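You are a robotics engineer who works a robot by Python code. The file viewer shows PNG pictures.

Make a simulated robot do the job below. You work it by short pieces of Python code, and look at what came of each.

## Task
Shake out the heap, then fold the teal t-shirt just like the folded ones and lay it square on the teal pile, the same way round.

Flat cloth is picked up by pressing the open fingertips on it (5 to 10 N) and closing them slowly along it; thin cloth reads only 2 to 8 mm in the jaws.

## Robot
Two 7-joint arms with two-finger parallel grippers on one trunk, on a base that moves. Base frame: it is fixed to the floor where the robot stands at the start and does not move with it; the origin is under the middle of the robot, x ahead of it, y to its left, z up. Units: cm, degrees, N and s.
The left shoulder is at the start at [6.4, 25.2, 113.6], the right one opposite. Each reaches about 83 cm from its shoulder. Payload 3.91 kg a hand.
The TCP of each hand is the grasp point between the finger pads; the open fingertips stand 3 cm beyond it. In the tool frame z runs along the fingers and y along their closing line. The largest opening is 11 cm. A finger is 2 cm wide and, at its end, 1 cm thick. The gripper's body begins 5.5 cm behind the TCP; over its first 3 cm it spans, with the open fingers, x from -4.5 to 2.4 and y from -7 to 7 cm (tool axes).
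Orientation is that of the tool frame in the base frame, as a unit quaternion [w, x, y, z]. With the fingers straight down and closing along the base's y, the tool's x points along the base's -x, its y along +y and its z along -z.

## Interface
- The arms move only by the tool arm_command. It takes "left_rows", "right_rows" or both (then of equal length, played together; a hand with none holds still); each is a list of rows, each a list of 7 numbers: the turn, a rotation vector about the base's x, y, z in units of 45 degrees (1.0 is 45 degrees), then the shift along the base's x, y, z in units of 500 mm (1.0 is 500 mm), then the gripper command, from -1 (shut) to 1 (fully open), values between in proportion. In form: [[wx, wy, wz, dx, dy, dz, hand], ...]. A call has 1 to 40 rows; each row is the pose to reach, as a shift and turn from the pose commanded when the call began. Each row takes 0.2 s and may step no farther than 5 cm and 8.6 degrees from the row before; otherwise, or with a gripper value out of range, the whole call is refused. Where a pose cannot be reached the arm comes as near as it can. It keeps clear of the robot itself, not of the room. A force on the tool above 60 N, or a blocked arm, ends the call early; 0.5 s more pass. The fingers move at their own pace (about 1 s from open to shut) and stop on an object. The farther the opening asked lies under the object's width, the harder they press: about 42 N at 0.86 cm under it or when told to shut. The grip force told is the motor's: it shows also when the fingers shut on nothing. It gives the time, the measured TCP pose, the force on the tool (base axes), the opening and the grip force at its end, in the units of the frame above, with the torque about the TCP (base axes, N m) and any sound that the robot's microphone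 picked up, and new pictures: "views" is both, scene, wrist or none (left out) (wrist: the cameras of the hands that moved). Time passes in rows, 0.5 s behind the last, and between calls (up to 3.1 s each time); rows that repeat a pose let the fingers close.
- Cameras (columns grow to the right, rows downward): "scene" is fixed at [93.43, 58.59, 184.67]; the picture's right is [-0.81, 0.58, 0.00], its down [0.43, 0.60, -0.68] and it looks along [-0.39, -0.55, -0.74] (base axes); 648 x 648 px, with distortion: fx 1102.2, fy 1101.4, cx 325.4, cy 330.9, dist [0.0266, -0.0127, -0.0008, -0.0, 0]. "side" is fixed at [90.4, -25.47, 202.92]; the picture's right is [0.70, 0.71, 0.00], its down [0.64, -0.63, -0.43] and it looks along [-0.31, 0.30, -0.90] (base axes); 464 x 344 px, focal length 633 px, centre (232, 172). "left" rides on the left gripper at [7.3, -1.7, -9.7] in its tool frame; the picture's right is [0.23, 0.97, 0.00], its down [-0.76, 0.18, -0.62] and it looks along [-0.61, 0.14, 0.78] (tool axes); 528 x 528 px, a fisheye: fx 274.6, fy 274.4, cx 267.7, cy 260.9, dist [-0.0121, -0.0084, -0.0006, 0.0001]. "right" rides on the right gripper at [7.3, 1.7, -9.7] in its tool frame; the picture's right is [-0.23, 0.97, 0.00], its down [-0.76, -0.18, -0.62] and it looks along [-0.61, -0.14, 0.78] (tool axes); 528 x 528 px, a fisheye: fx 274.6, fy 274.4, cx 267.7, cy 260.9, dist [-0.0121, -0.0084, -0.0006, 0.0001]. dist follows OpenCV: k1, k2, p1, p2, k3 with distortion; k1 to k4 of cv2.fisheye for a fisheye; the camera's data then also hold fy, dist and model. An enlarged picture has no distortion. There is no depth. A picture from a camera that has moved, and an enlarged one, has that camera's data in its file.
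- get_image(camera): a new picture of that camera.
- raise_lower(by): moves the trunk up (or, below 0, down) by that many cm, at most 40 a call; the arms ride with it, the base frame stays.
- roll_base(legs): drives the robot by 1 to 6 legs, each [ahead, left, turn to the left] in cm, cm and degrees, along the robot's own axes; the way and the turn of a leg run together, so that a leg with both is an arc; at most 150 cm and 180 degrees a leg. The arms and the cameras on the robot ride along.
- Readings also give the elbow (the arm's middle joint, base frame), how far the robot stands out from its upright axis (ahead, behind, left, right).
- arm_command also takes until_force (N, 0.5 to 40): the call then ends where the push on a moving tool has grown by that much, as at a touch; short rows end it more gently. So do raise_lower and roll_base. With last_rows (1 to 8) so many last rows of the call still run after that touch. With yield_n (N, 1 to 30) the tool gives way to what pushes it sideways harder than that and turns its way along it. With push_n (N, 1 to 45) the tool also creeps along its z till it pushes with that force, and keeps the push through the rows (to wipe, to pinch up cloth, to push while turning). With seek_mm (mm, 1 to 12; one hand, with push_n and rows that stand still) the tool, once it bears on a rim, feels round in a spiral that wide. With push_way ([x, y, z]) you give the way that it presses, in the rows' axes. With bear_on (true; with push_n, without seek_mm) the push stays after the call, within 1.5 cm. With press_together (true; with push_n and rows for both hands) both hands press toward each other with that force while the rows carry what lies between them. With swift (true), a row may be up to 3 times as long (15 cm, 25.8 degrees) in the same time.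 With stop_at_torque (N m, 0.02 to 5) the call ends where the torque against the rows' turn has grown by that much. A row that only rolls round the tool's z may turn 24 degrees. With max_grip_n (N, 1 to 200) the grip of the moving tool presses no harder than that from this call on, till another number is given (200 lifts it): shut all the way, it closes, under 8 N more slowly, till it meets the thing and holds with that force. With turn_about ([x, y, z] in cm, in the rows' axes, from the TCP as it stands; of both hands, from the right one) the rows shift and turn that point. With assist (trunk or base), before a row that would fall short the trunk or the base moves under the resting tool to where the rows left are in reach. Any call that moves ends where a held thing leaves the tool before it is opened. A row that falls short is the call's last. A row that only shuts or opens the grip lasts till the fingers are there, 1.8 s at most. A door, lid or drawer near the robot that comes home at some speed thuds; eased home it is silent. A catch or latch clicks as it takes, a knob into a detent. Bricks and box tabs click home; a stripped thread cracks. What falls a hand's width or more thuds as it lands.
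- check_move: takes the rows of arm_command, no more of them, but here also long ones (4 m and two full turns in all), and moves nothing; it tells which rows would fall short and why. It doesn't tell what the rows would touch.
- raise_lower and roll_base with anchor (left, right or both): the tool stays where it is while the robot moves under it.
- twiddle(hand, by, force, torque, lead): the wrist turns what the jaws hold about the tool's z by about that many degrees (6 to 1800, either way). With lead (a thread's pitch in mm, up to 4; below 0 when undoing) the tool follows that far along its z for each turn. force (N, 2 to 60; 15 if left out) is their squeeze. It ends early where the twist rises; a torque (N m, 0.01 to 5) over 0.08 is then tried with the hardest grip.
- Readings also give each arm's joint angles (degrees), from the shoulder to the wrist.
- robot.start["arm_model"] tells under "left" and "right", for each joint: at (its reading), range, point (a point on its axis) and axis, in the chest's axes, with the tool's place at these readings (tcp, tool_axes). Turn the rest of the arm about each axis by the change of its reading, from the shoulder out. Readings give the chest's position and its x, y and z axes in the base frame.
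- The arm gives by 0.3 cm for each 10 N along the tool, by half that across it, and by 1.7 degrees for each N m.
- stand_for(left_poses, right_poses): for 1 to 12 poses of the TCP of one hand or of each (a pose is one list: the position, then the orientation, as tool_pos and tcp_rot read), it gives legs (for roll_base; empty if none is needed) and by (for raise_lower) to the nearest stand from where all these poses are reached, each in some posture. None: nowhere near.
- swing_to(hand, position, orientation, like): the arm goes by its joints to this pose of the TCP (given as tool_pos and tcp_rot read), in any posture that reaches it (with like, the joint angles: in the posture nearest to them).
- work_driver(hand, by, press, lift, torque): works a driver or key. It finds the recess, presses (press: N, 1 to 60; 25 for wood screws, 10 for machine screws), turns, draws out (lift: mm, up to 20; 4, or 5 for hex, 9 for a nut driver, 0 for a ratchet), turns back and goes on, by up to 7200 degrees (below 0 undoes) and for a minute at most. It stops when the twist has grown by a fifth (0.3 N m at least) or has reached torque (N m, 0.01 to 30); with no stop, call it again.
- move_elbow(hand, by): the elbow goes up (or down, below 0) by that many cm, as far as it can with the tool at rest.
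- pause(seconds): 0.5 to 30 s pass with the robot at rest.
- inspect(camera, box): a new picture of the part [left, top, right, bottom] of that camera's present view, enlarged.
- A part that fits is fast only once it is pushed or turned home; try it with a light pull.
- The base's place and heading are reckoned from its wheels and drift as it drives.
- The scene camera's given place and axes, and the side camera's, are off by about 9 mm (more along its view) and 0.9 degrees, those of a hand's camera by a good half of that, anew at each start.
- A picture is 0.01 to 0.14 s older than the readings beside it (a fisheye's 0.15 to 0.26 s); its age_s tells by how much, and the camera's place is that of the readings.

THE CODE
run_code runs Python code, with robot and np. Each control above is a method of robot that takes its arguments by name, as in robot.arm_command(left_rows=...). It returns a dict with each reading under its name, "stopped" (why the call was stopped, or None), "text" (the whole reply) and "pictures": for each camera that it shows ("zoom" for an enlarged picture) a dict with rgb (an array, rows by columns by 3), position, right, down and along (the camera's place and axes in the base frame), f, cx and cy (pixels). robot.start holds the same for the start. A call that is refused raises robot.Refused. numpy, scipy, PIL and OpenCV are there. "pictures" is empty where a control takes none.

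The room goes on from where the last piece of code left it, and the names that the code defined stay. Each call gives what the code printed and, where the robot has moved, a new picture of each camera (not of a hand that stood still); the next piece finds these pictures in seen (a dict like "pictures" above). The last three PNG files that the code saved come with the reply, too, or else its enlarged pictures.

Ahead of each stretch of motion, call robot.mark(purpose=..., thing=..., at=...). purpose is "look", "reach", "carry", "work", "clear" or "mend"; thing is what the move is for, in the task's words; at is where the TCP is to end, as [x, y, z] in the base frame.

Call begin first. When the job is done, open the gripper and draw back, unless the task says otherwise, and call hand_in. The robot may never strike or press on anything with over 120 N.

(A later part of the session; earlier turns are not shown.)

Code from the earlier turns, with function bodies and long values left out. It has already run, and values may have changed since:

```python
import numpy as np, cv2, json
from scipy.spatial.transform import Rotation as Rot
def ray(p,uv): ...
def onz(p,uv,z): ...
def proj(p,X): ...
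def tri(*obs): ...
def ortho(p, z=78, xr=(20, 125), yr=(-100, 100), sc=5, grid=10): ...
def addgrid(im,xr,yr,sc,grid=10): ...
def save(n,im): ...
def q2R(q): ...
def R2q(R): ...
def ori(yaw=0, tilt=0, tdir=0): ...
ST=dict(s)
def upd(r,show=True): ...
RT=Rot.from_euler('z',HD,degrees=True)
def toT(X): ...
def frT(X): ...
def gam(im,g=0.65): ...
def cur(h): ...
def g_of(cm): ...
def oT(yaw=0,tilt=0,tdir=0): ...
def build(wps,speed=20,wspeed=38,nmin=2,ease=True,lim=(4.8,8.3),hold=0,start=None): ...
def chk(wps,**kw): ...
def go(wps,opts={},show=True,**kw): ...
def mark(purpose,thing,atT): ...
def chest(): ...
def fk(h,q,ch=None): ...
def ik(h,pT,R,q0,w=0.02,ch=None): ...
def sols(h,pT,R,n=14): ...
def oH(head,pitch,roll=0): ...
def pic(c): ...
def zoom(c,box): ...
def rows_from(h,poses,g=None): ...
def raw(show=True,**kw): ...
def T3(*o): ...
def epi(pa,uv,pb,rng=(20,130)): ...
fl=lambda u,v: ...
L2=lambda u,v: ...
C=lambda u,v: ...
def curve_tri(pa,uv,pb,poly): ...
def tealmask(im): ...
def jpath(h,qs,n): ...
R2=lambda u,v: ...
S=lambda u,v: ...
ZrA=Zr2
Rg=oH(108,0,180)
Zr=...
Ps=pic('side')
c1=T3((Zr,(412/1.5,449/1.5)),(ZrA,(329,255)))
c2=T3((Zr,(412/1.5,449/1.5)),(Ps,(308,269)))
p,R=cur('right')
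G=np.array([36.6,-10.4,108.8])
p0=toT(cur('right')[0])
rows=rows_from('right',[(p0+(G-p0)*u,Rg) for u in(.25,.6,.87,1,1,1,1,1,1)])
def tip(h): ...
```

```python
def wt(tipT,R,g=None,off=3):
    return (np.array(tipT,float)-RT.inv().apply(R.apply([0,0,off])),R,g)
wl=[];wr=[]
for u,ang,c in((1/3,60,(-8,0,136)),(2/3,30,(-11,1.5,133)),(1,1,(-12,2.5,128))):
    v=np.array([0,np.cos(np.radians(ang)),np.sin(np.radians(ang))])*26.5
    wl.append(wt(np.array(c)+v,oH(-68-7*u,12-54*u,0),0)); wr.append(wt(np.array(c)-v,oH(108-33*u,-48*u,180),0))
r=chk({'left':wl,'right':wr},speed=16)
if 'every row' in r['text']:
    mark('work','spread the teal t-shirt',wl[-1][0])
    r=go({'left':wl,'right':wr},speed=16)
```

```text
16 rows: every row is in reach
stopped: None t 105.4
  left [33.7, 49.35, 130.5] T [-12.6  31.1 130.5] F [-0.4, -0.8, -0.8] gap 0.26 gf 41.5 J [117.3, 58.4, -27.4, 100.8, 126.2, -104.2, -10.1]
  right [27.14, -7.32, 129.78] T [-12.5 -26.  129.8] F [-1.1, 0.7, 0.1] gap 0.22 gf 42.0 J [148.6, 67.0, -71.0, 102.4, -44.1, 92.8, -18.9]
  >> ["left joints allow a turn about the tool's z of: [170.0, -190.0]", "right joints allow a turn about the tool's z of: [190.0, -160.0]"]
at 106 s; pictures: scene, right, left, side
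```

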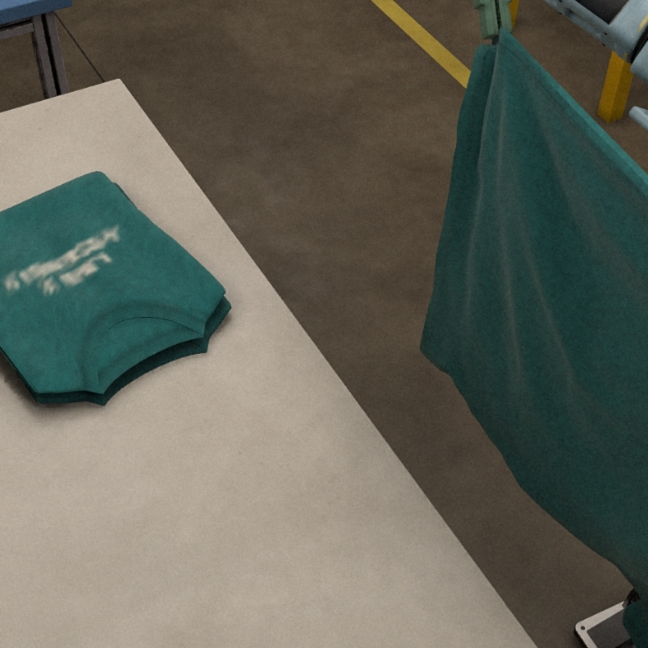

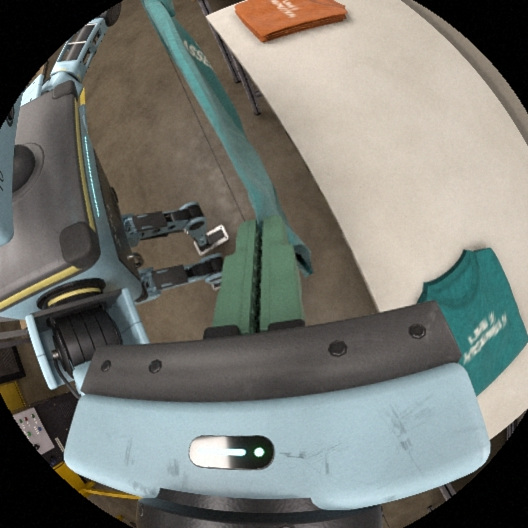

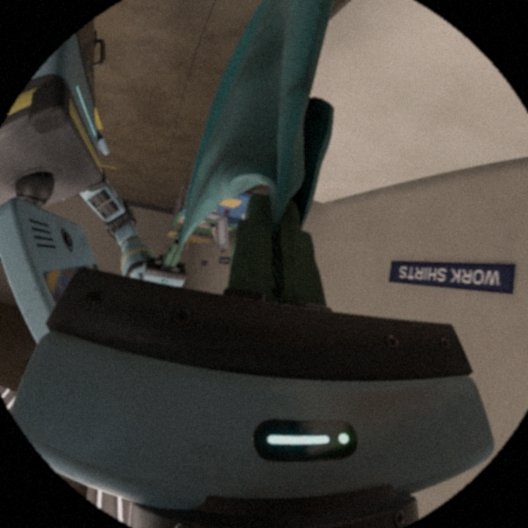

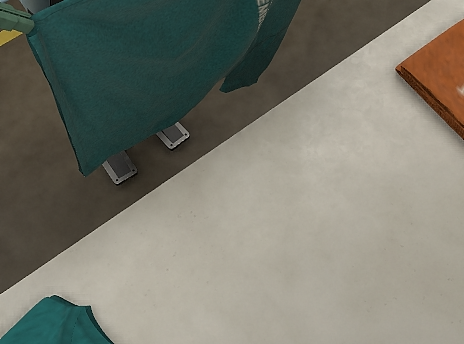

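```python
def planeimg(p,o,eu,ev,W,H,sc):
    U,V=np.meshgrid((np.arange(W)+.5)/sc,(np.arange(H)+.5)/sc)
    X=frT(np.array(o)+U.reshape(-1,1)*np.array(eu)+V.reshape(-1,1)*np.array(ev))
    uv=proj(p,X).astype(np.float32)
    if p.get('model')!='fisheye':
        c=(X-p['position'])@np.stack([p['right'],p['down'],p['along']],1); uv[np.hypot(c[:,0],c[:,1])>1.5*c[:,2]]=-10
    return cv2.remap(p['rgb'],uv[:,0].reshape(H,W),uv[:,1].reshape(H,W),cv2.INTER_CUBIC)
Ps=pic('side');Pc=pic('scene')
ims=[addgrid(gam(planeimg(p,[-12,50,140],[0,-1,0],[0,0,-1],540,540,6),.7),(50,140),(-40,50),6) for p in(Ps,Pc)]
save('a',np.hstack(ims))
Zr=zoom('right',[120,0,340,290]); Zl=zoom('left',[150,0,380,270]); save('b',np.hstack([gam(Zr['rgb'],.8),gam(Zl['rgb'],.55)]))
Zc=zoom('scene',[440,0,560,120]); save('c',gam(Zc['rgb'],.6))
print('corner B',T3((Ps,(82,176)),(Pc,(421,350))))
```

```text
corner B (array([-10. , -27. ,  82.3]), [1.37, 1.37])
at 108 s; pictures: a.png, b.png, c.png
```

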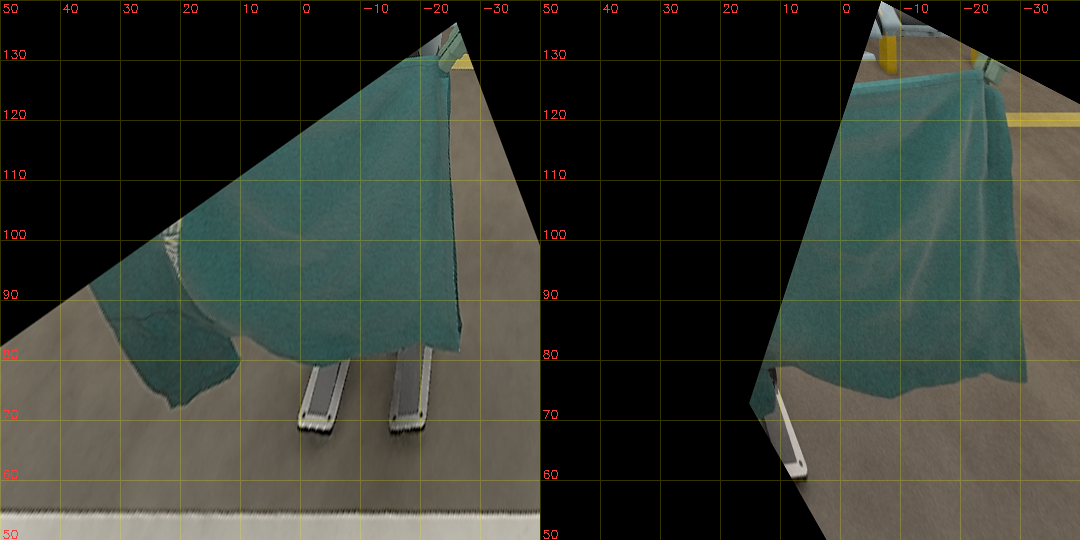

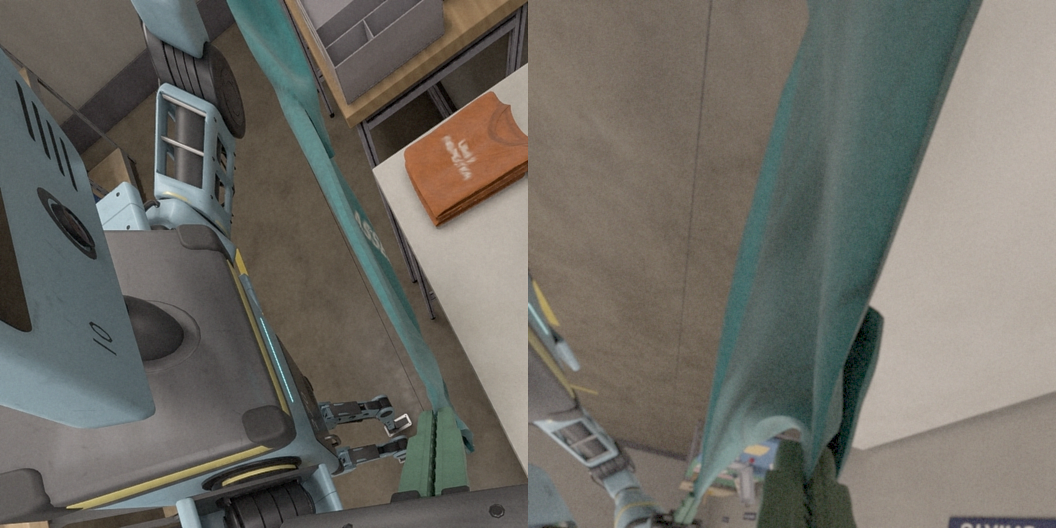

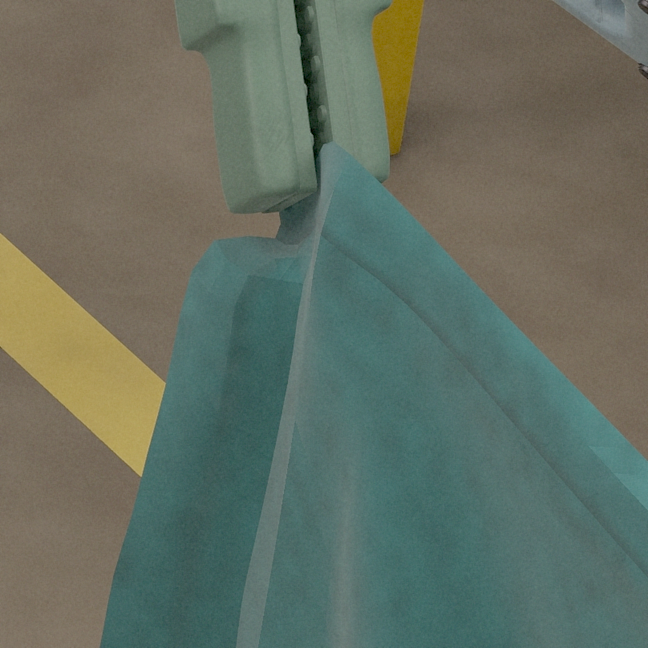

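```python
wl=[wt([-5,29,106.5],oH(-72,-46,0),0)]; wr=[wt([-5,-24.3,106],oH(72,-54,180),0)]
r=chk({'left':wl,'right':wr},speed=16)
if 'every row' in r['text']:
    mark('carry','the teal t-shirt',[33,31,108])
    r=go({'left':wl,'right':wr},speed=16)
    r=upd(robot.roll_base(legs=[[38.5,0,-0.4]]))
    print(ST['robot x, y, heading'],toT(ST['robot x, y, heading'][:2]+[0]),tip('left'),tip('right'))
```

```text
8 rows: every row is in reach
stopped: None t 110.4
  left [40.58, 48.42, 108.65] T [ -5.7  31.  108.6] F [-0.3, -0.8, -0.9] gap 0.26 gf 42.6 J [79.8, 68.0, -28.0, 113.1, 111.7, -82.0, -30.7]
  right [33.99, -8.13, 108.41] T [ -5.6 -26.  108.4] F [-1.1, 0.5, 0.4] gap 0.22 gf 41.7 J [129.0, 73.6, -85.2, 114.9, -62.6, 71.7, -29.9]
  >> ["left joints allow a turn about the tool's z of: [140.0, -200.0]", "right joints allow a turn about the tool's z of: [200.0, -140.0]"]
stopped: None t 113.5
  left [78.93, 44.07, 108.65] T [ 32.9  31.1 108.6] F [-0.2, -1.2, -0.5] gap 0.26 gf 42.1 J [79.7, 68.2, -27.9, 113.1, 111.9, -82.1, -30.7]
  right [72.23, -12.53, 108.39] T [ 32.9 -25.9 108.4] F [-1.0, 0.6, 0.2] gap 0.22 gf 42.0 J [129.0, 73.6, -85.2, 114.8, -62.6, 71.7, -29.9]
[29.7, 20.21, -6.6] [-13.18641445   1.68302528   0.        ] [ 33.55367942  29.13526988 106.49387985] [ 33.43409739 -24.20413824 105.95989399]
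at 114 s; pictures: scene, right, left, side
```

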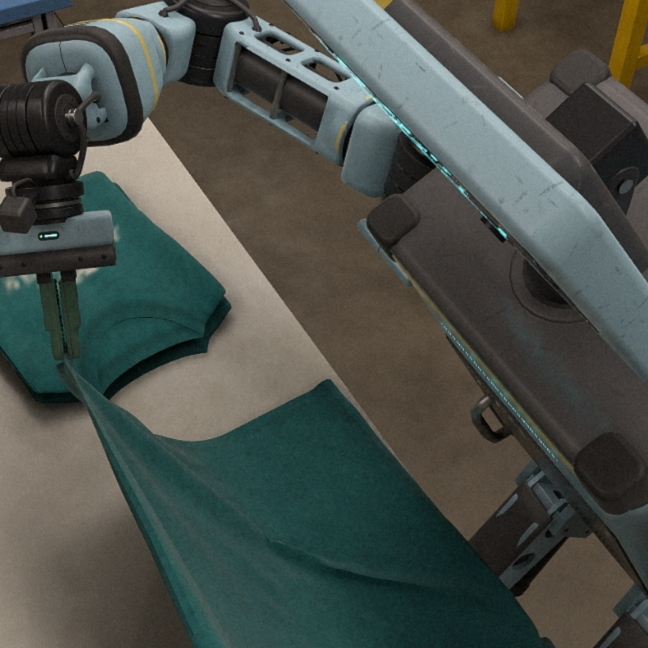

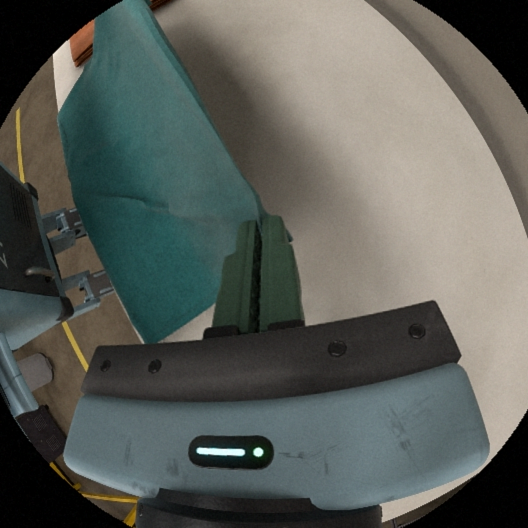

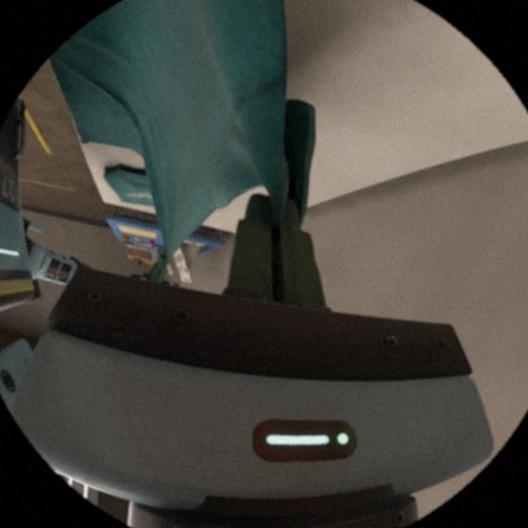

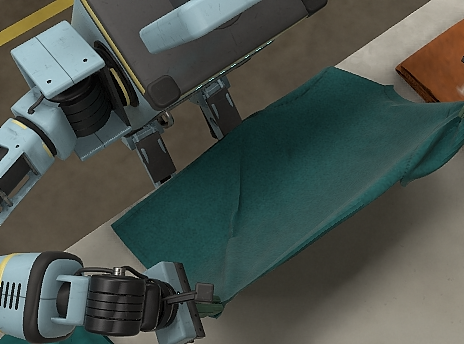

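```python
def lean(R,a):
    return Rot.from_rotvec(RT.apply([0,-1,0])*np.radians(a))*R
print(RT.inv().apply(lean(oH(-90,-60,0),30).apply([0,0,1])))
wl=[wt([46,29.1,93],lean(oH(-85,-52,0),14),0),wt([55,29.1,86],lean(oH(-88,-56,0),25),0),wt([60.5,29.1,83],lean(oH(-88,-58,0),32),0)]
wr=[wt([46,-24.3,92],lean(oH(85,-58,180),14),0),wt([55,-24.3,85],lean(oH(88,-62,180),25),0),wt([60,-24.3,82],lean(oH(88,-64,180),32),0)]
r=chk({'left':wl,'right':wr},speed=12)
if 'every row' in r['text']:
    mark('work','lay the teal t-shirt flat',wl[-1][0])
    r=go({'left':wl,'right':wr},speed=12)
```

```text
[ 0.4330127 -0.5       -0.75     ]
15 rows: every row is in reach
stopped: None t 119.1
  left [104.83, 40.58, 85.18] T [59.1 30.7 85.2] F [-0.4, -1.2, 0.4] gap 0.26 gf 42.2 J [83.8, 30.0, -40.2, 50.8, 81.0, -61.4, -98.6]
  right [97.7, -15.29, 84.24] T [ 58.5 -25.6  84.2] F [-1.5, 1.0, 1.0] gap 0.22 gf 42.2 J [101.6, 38.9, -88.9, 59.2, -74.6, 39.2, -86.6]
  >> ["left joints allow a turn about the tool's z of: [70.0, -270.0]", "right joints allow a turn about the tool's z of: [300.0, -80.0]"]
at 119 s; pictures: scene, right, left, side
```

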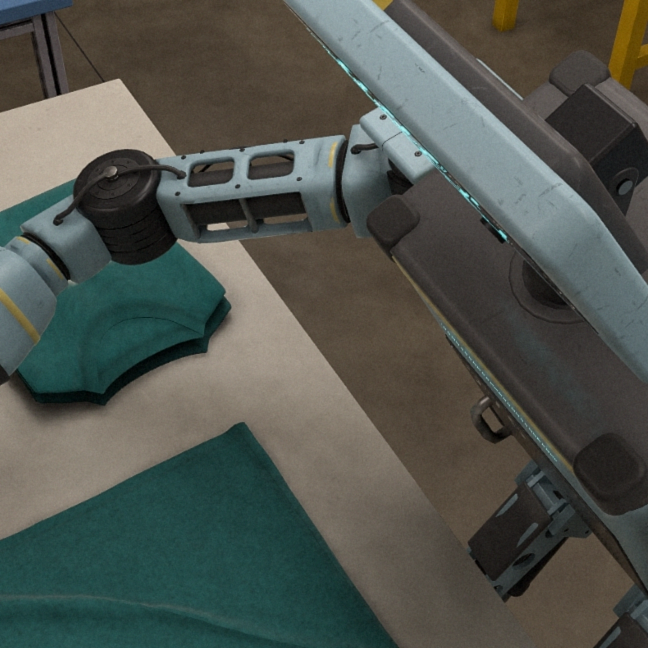

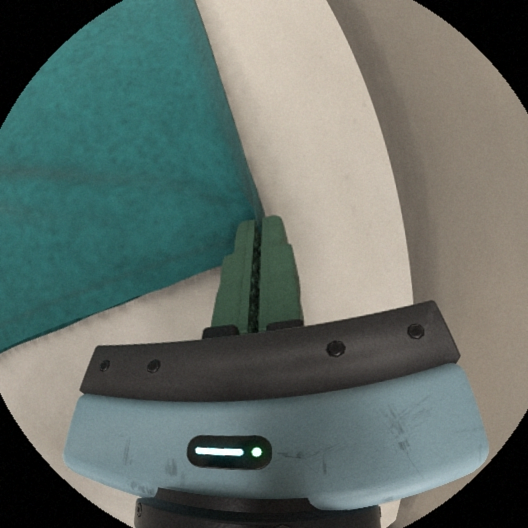

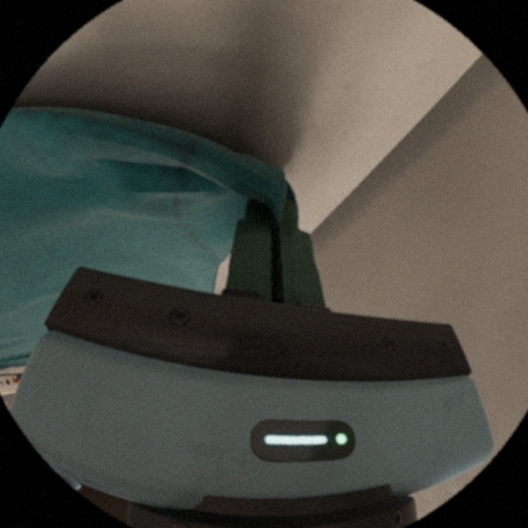

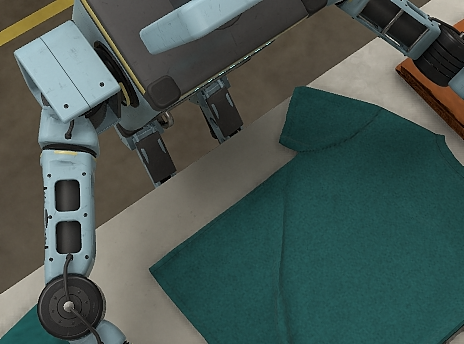

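```python
def oTimg(p,z=78,dr=(-5,75),sr=(-45,55),sc=8,g=.7,grid=10):
    im=planeimg(p,[dr[1],sr[1],z],[0,-1,0],[-1,0,0],int((sr[1]-sr[0])*sc),int((dr[1]-dr[0])*sc),sc)
    im=gam(im,g)
    return addgrid(im,dr,sr,sc,grid) if grid else im
PF={c:pic(c) for c in('scene','side','left','right')}
save('a',oTimg(PF['side'],78.3,sc=10)); save('b',oTimg(PF['scene'],78.3,sr=(-90,20),dr=(-5,55),sc=9)); save('c',np.hstack([oTimg(PF['left'],78.3,dr=(10,80),sr=(-10,50),g=.55),oTimg(PF['right'],78.3,dr=(10,80),sr=(-40,20))]))
```

```text
at 119 s; pictures: a.png, b.png, c.png
```

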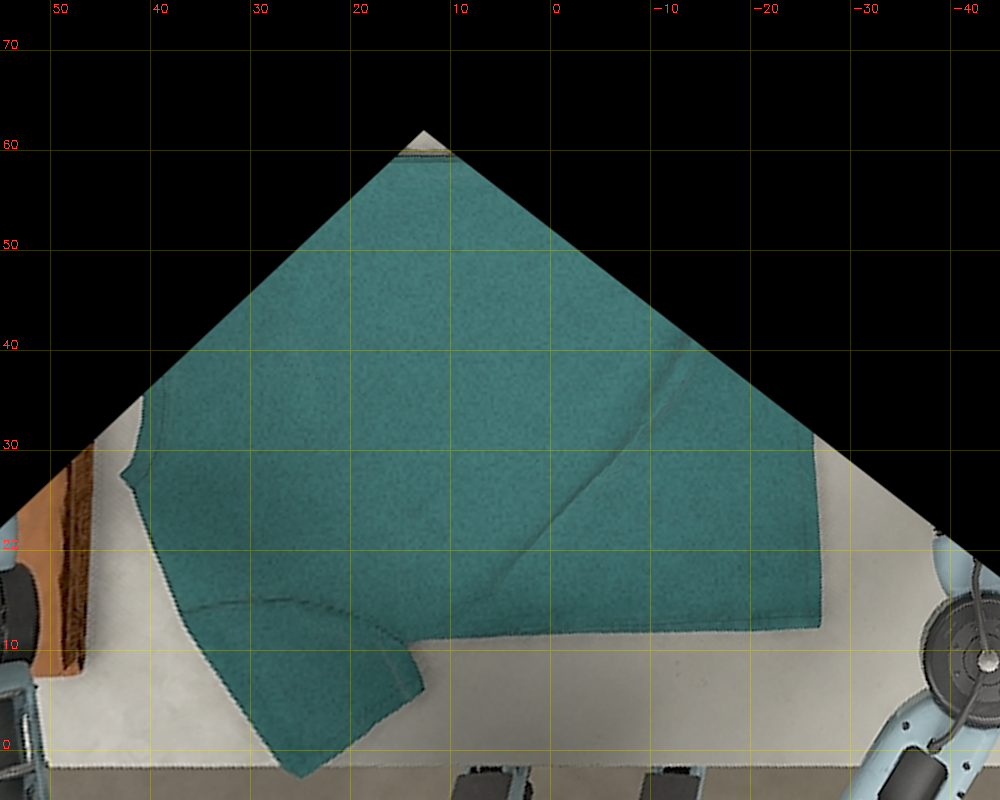

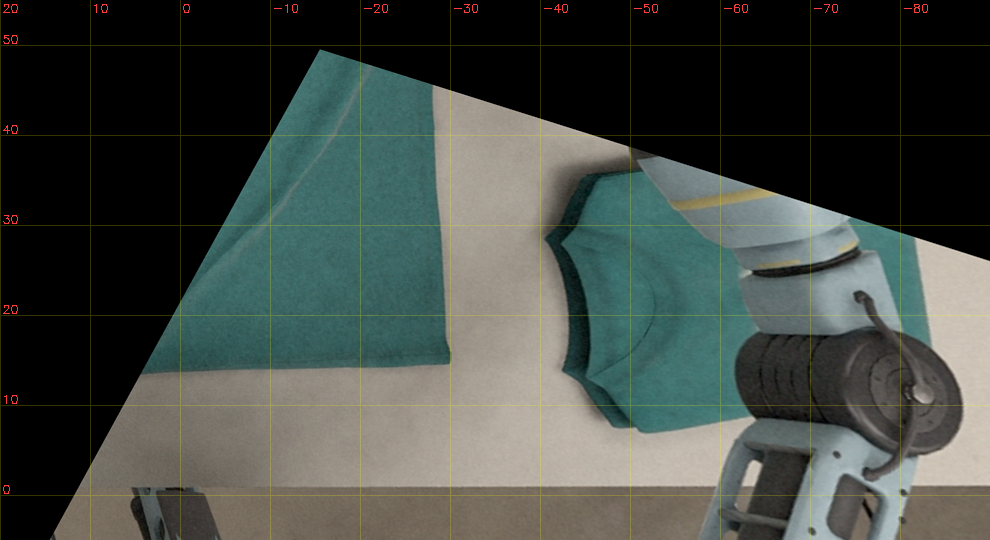

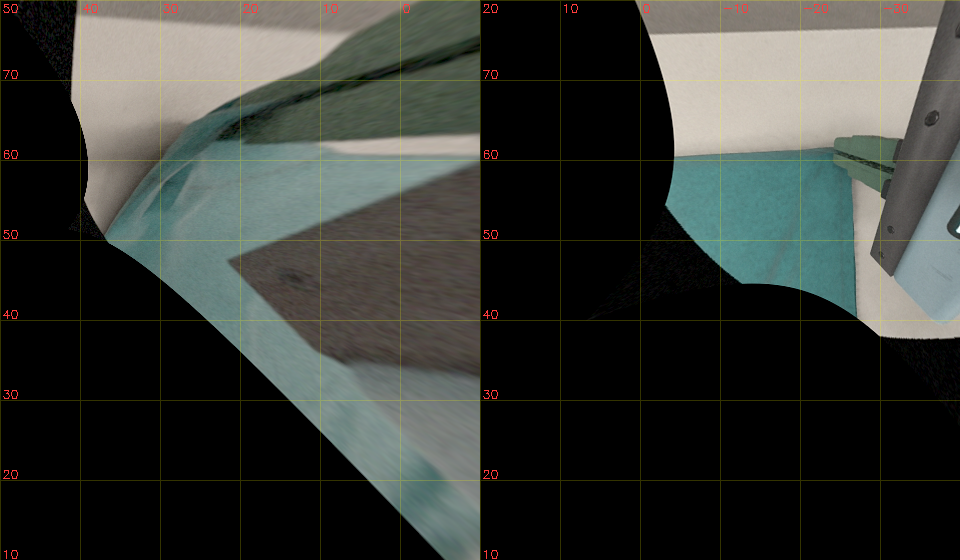

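```python
wl=[wt([57,29.5,86.5],lean(oH(-88,-58,0),32),0),wt([50.5,30,88],lean(oH(-88,-58,0),33),0),wt([44,30,85.5],lean(oH(-88,-58,0),35),0),wt([40.5,29.8,81.3],lean(oH(-88,-58,0),36),0)]
wr=[wt([57.5,-24.3,85],lean(oH(88,-64,180),32),0),wt([52,-24.5,86.3],lean(oH(88,-64,180),33),0),wt([46.5,-24.7,84.5],lean(oH(88,-64,180),35),0),wt([43.5,-24.9,81],lean(oH(88,-64,180),36),0)]
r=chk({'left':wl,'right':wr},speed=10)
if 'every row' in r['text']:
    mark('work','fold the far side of the teal t-shirt',wl[-1][0])
    r=go({'left':wl,'right':wr},speed=10)
    PF={c:pic(c) for c in('scene','side','left','right')}
    save('a',oTimg(PF['side'],78.6,sc=10))
```

```text
13 rows: every row is in reach
stopped: None t 122.4
  left [85.01, 43.61, 83.34] T [39.  31.4 83.3] F [0.2, -1.6, 0.8] gap 0.26 gf 42.1 J [49.3, 62.4, -36.4, 107.9, 78.3, -41.7, -73.9]
  right [81.13, -13.9, 83.23] T [ 41.9 -26.2  83.2] F [-1.1, 0.9, 1.3] gap 0.22 gf 42.2 J [100.7, 65.3, -98.9, 106.4, -111.8, 25.8, -46.5]
  >> ["left joints allow a turn about the tool's z of: [100.0, -300.0]", "right joints allow a turn about the tool's z of: [230.0, -180.0]"]
at 122 s; pictures: scene, right, left, side, a.png
```

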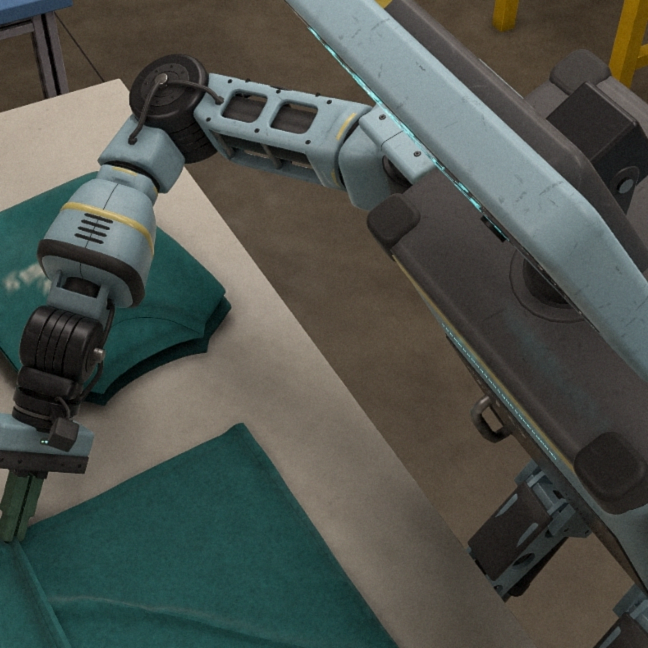

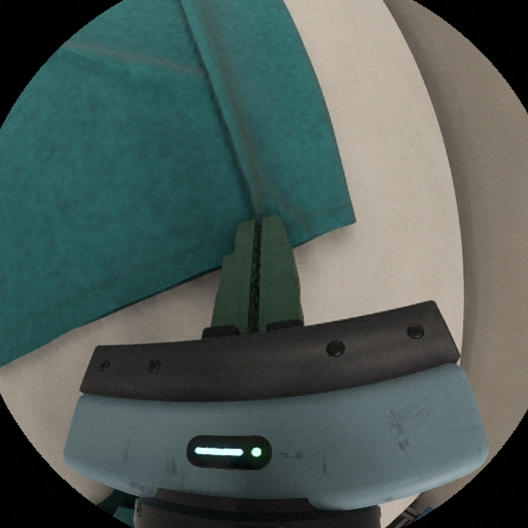

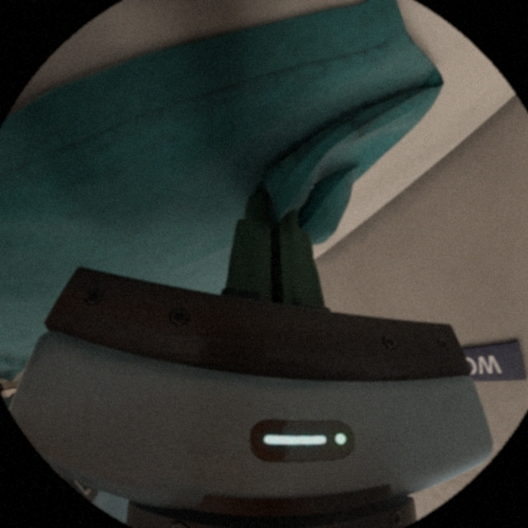

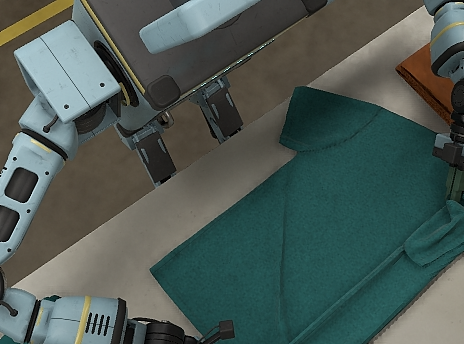

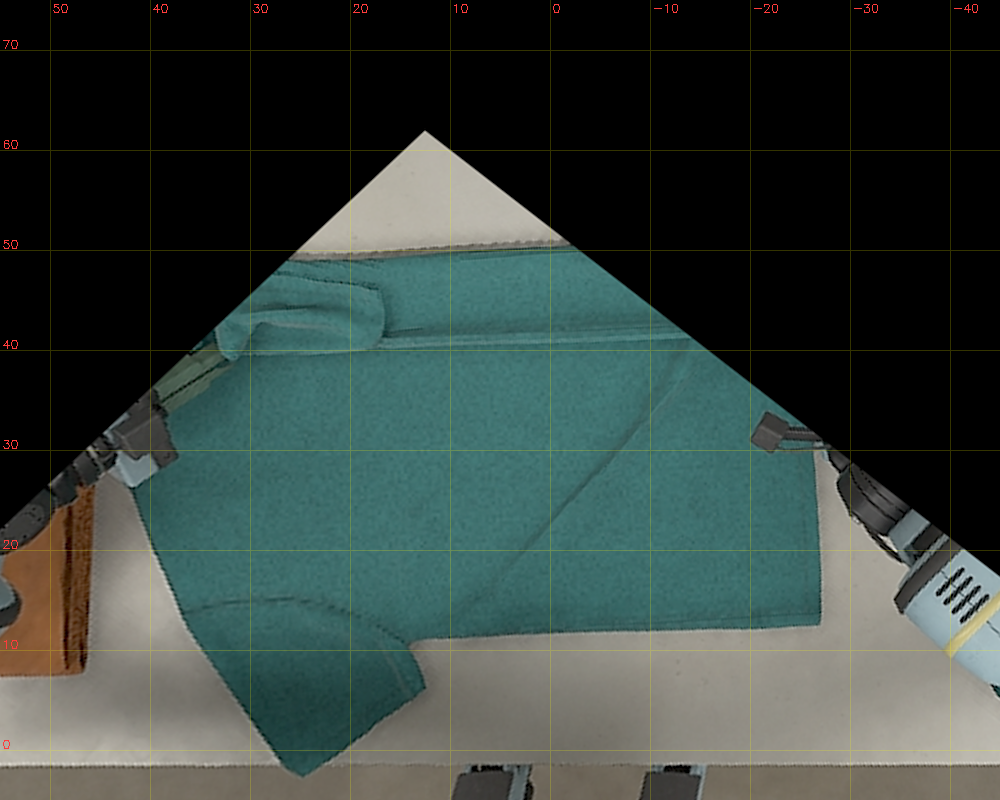

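```python
Zs=zoom('side',[380,170,464,290]); save('a',cv2.resize(gam(Zs['rgb'],.7),None,fx=1.8,fy=1.8))
save('c',np.hstack([oTimg(PF['left'],78.6,dr=(20,65),sr=(10,50),g=.55,sc=12,grid=5),oTimg(PF['right'],78.6,dr=(20,65),sr=(-35,5),sc=12,grid=5)]))
save('b',cv2.resize(gam(PF['left']['rgb'],.55)[::-1,::-1],None,fx=1.5,fy=1.5))
print(tip('left'),tip('right'))
print('R tip in scene',toT(onz(PF['scene'],(12,542),81)))
print('L tip in side',toT(onz(PF['side'],(451,203),81.8)))
```

```text
[40.55226278 29.75920328 81.33395198] [ 43.48447813 -24.87464709  81.07126949]
R tip in scene [ 44.49316179 -25.23844211  81.        ]
L tip in side [40.3093527  30.25968477 81.8       ]
at 122 s; pictures: a.png, c.png, b.png
```

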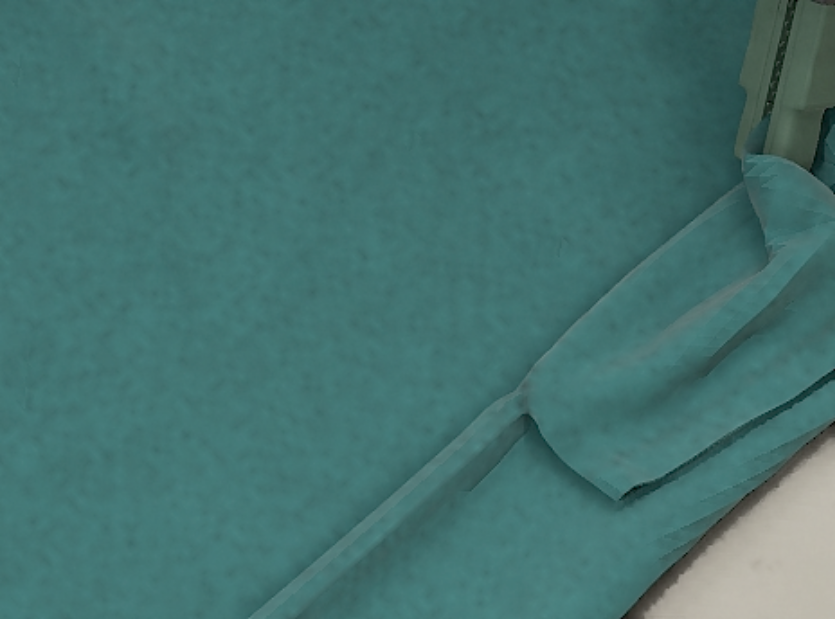

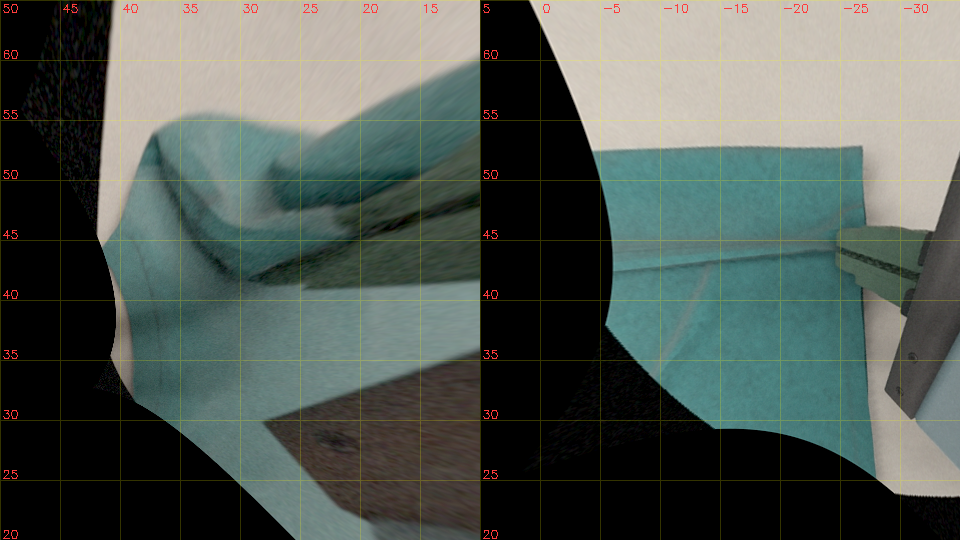

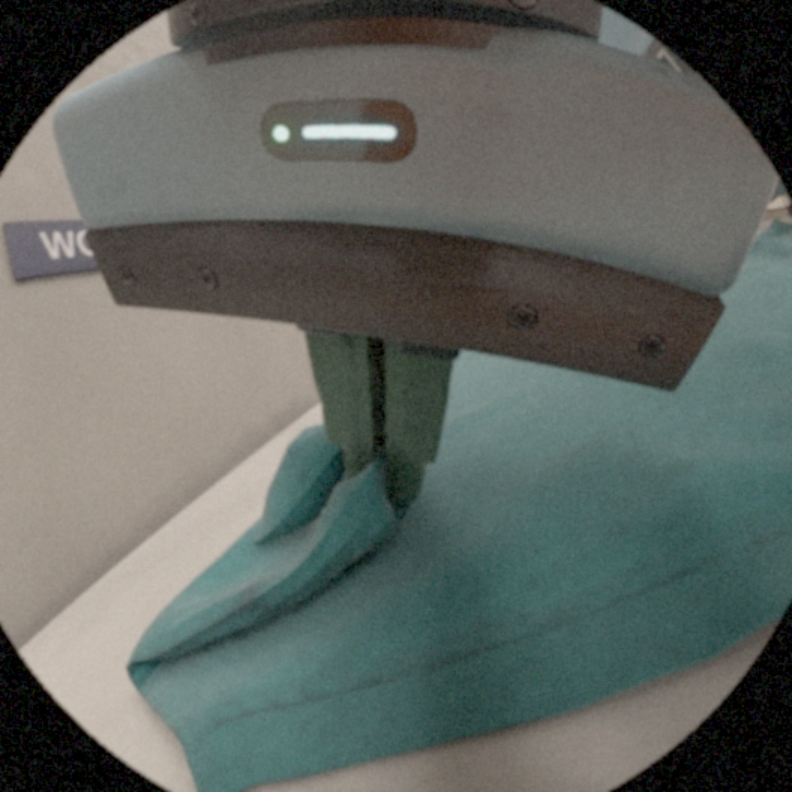

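```python
def back(h,dist,dz=0,g=None,R=None):
    p,R0=cur(h); return (toT(p-R0.apply([0,0,dist]))+np.array([0,0,dz]),R or R0,g)
mark('clear','the teal t-shirt',[27,33,100])
wl=[back('left',3,1.0,2.6),([31,35,92],lean(oH(-88,-68,0),24),3.5),([27,33,101],lean(oH(-88,-82,0),12),4.5)]
wr=[back('right',3,1.0,2.6),([33,-28,92],lean(oH(88,-72,180),22),4),([24,-27,100],lean(oH(88,-86,180),5),4.5)]
r=chk({'left':wl,'right':wr},speed=14)
if 'every row' in r['text']:
    rows=build({'left':wl,'right':wr},speed=14)
    pre_={k:[[0,0,0,0,0,0.004*(i+1),g_of(2.6)] for i in range(2)] for k in rows}
    for k in rows:
        for rr in rows[k]: rr[6]=max(rr[6],g_of(2.6)); rr[5]+=0.008
    r=raw(**{k:pre_[k]+rows[k] for k in rows})
    PF={c:pic(c) for c in('scene','side','left','right')}
    save('a',oTimg(PF['left'],79,sc=10,g=.55,dr=(0,65),sr=(-20,55)))
```

```text
9 rows: every row is in reach
stopped: None t 125.0
  left [73.19, 46.66, 101.38] T [ 26.9  33.  101.4] F [0.0, -0.1, 0.4] gap 4.54 gf 0.1 J [77.1, 67.7, -30.4, 132.4, 87.3, -102.5, -33.2]
  right [63.23, -12.63, 100.36] T [ 23.9 -27.  100.4] F [-0.2, 0.3, 0.7] gap 4.35 gf 0.0 J [128.3, 72.9, -89.9, 135.7, -82.9, 89.4, -25.0]
at 125 s; pictures: scene, right, left, side, a.png
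```

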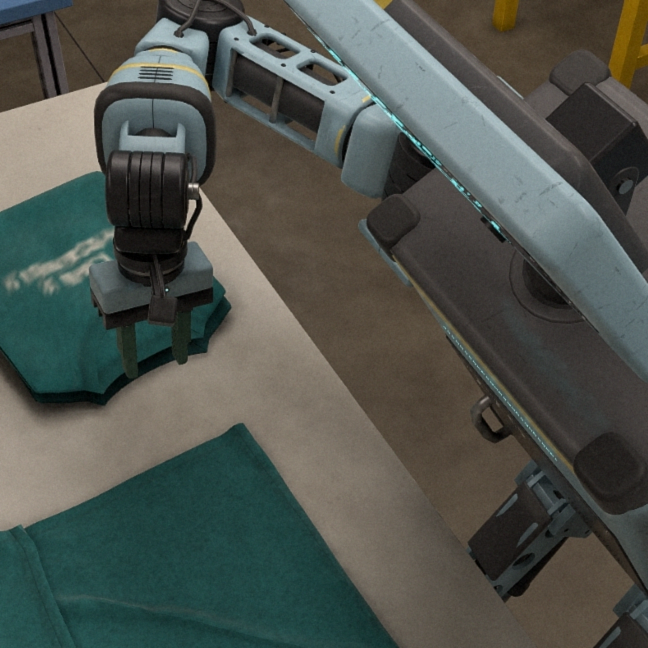

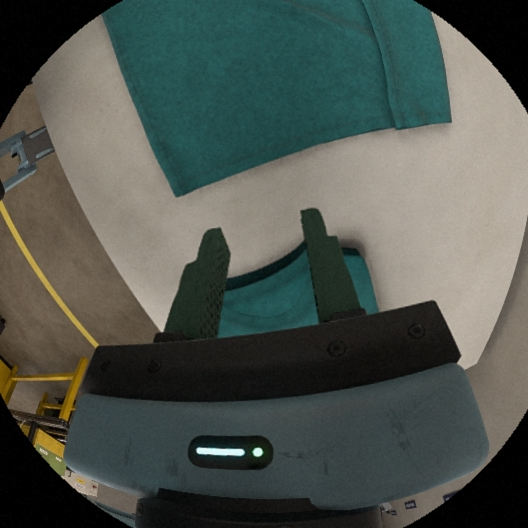

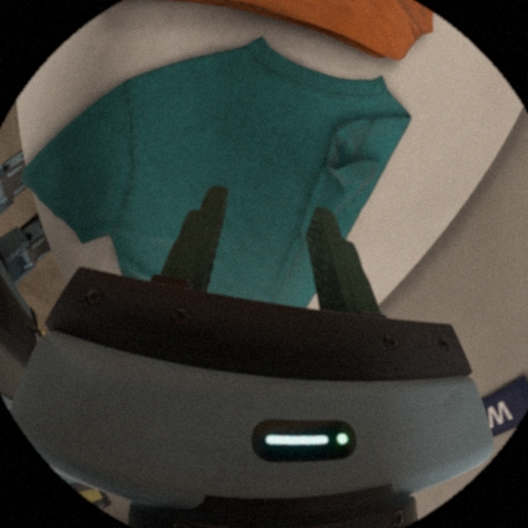

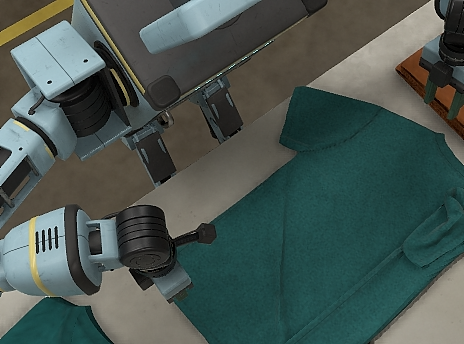

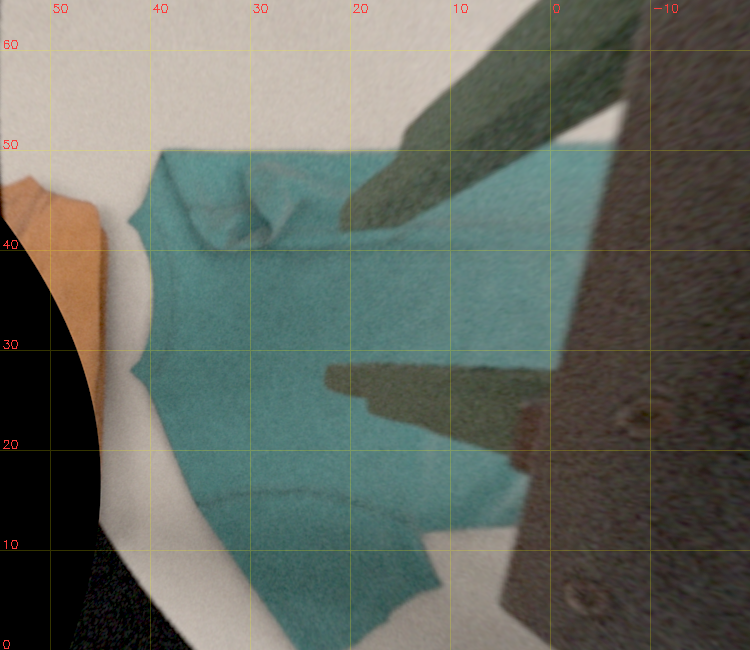

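```python
Zl=zoom('left',[300,95,420,245]); Zs=zoom('side',[390,175,464,285])
save('a',cv2.resize(gam(Zl['rgb'],.55),None,fx=1.5,fy=1.5)); save('b',cv2.resize(gam(Zs['rgb'],.7),None,fx=1.8,fy=1.8))
F=PF
print('hem',T3((F['scene'],(243,423)),(F['side'],(150,269)),(F['right'],(177,196))))
print('hem sc/r',T3((F['scene'],(243,423)),(F['right'],(177,196))),'side/r',T3((F['side'],(150,269)),(F['right'],(177,196))))
print('neck',T3((F['side'],(444,135)),(F['left'],(263,37))))
print('cuff',T3((F['side'],(304,86)),(F['left'],(24,178))))
print('cuff2',T3((F['side'],(279,142)),(F['left'],(82,243))))
print('flap',T3((F['scene'],(22,526)),(F['right'],(399,129))))
for z in(78,79,80):
    print(z,[toT(onz(F[c],uv,z)).round(1)[:2].tolist() for c,uv in(('right',(177,196)),('right',(451,122)),('left',(263,37)),('left',(382,77)),('left',(410,117)),('left',(24,178)),('left',(130,80)))])
```

```text
hem (array([ 14.9, -27.3,  82.4]), [1.03, 0.95, 0.47])
hem sc/r (array([ 14.9, -28.1,  81. ]), [0.58, 0.58]) side/r (array([ 15. , -27.3,  84.3]), [0.46, 0.46])
neck (array([27.9, 41.9, 80.1]), [0.07, 0.07])
cuff (array([ 0.2, 24.7, 81.7]), [0.45, 0.45])
cuff2 (array([ 6.9, 11.9, 80.1]), [0.09, 0.09])
flap (array([ 42.7, -27.5,  79.3]), [0.36, 0.36])
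78 [[13.2, -29.0], [52.5, -27.2], [28.3, 42.0], [43.7, 42.1], [50.7, 38.6], [-2.2, 22.5], [14.9, 35.3]]
79 [[13.6, -28.7], [51.6, -27.0], [28.1, 42.0], [43.0, 42.1], [49.8, 38.7], [-1.4, 23.1], [15.2, 35.5]]
80 [[13.9, -28.4], [50.8, -26.8], [28.0, 41.9], [42.4, 42.1], [49.0, 38.8], [-0.6, 23.7], [15.4, 35.7]]
at 125 s; pictures: a.png, b.png
```

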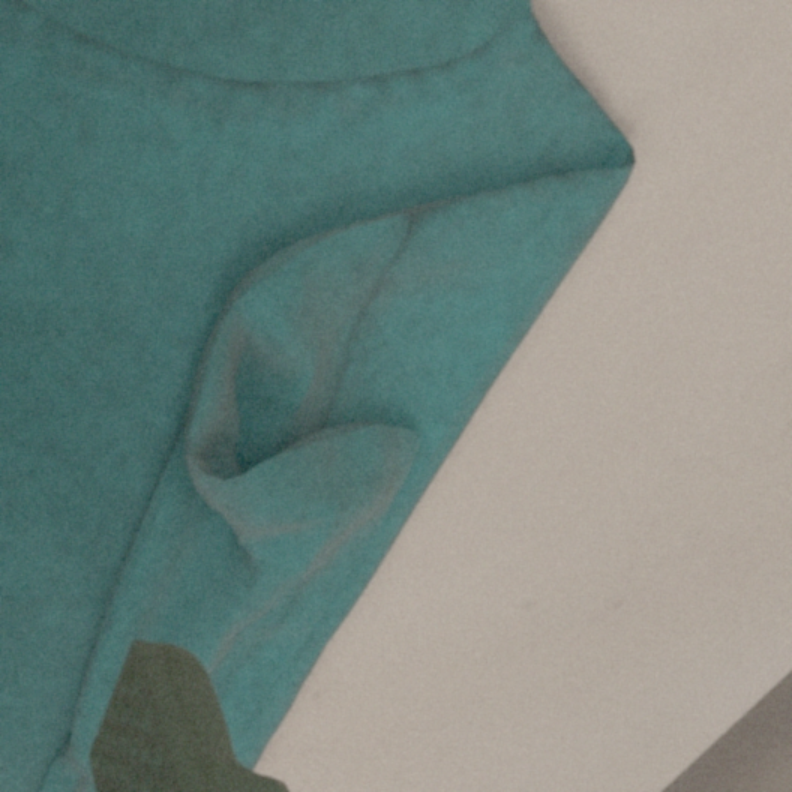

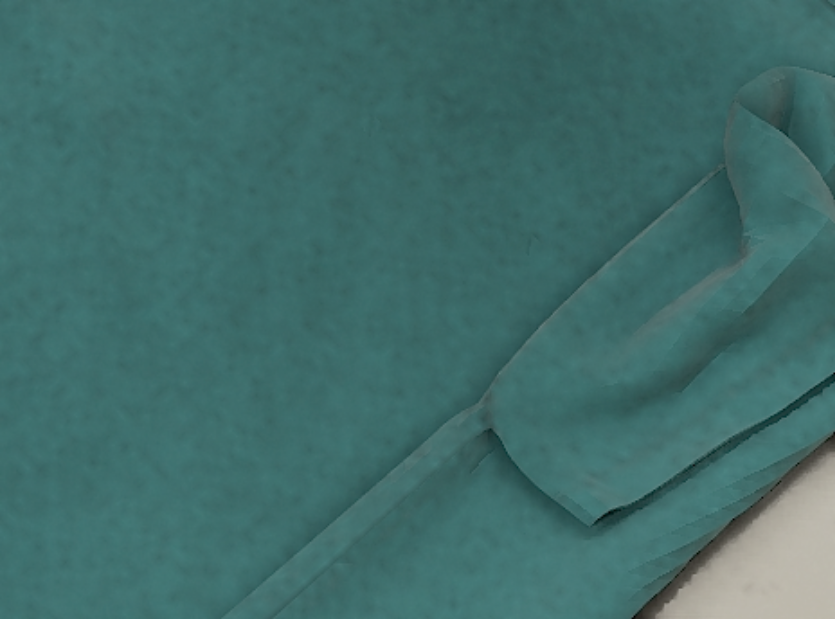

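```python
edgeL=[(u/1.5,v/1.5) for u,v in((240,300),(205,370),(188,450),(215,480),(250,470),(290,445),(330,428),(375,425),(418,437))]
for uv in((790,68),(737,100),(775,130),(805,165),(832,212)):
    print(uv,curve_tri(Zs,(uv[0]/1.8,uv[1]/1.8),Zl,edgeL))
crest=[(u/1.5,v/1.5) for u,v in((418,437),(395,490),(330,555),(270,610),(215,665))]
for uv in((832,212),(790,265),(750,310),(700,370)):
    print(uv,curve_tri(Zs,(uv[0]/1.8,uv[1]/1.8),Zl,crest))
print('dimple',T3((Zs,(745/1.8,250/1.8)),(Zl,(252/1.5,550/1.5))))
print('armpit',T3((Zs,(487/1.8,405/1.8)),(Zl,(72/1.5,742/1.5))))
for z in(80,81,82,83,84): print(z,toT(onz(Zl,(418/1.5,437/1.5),z)).round(1),toT(onz(Zs,(832/1.8,212/1.8),z)).round(1))
```

```text
(790, 68) (array([38.5, 33.6, 82.1]), [0.01, 0.01])
(737, 100) (array([38.3, 30.2, 83.6]), [0.0, 0.0])
(775, 130) (array([40. , 30.3, 83.8]), [0.01, 0.01])
(805, 165) (array([41.6, 30.7, 82.8]), [0.0, 0.0])
(832, 212) (array([43.4, 30.9, 81.5]), [0.0, 0.0])
(832, 212) (array([43.6, 29.1, 84.6]), [0.02, 0.02])
(790, 265) (array([44. , 27.1, 83.4]), [0.01, 0.01])
(750, 310) (array([44.3, 25.3, 82.4]), [0.02, 0.02])
(700, 370) (array([44.7, 22.8, 81.1]), [0.01, 0.01])
dimple (array([42.5, 27. , 82.1]), [0.03, 0.03])
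armpit (array([40.8, 16.4, 79.8]), [0.05, 0.05])
80 [47.7 30.6 80. ] [43.2 31.7 80. ]
81 [46.9 31.  81. ] [43.3 31.2 81. ]
82 [46.1 31.3 82. ] [43.4 30.6 82. ]
83 [45.2 31.7 83. ] [43.5 30.  83. ]
84 [44.4 32.1 84. ] [43.5 29.5 84. ]
at 125 s; pictures: none, as the robot has not moved
```

```python
wl=[wt([43,32,89.5],lean(oH(-90,-82,0),12),4.5)]
r=chk({'left':wl},speed=14)
if 'every row' in r['text']:
    mark('reach','far sleeve of the teal t-shirt',wl[-1][0])
    r=go({'left':wl},speed=14)
    ZlA=Zl; Zl=zoom('left',[170,60,390,290]); save('a',cv2.resize(gam(Zl['rgb'],.5),None,fx=1.5,fy=1.5))
```

```text
7 rows: every row is in reach
stopped: None t 126.7
  left [88.57, 44.2, 92.36] T [42.5 32.4 92.4] F [0.0, -0.5, 0.4] gap 4.54 gf 0.0 J [80.7, 47.9, -42.8, 98.8, 68.0, -96.3, -54.1]
  right [63.26, -12.64, 100.36] T [ 24.  -27.  100.4] F [-0.1, 0.1, 0.6] gap 4.35 gf 0.1 J [128.3, 72.8, -89.9, 135.7, -82.9, 89.4, -25.1]
  >> ["left joints allow a turn about the tool's z of: [120.0, -230.0]"]
at 127 s; pictures: scene, left, side, a.png
```

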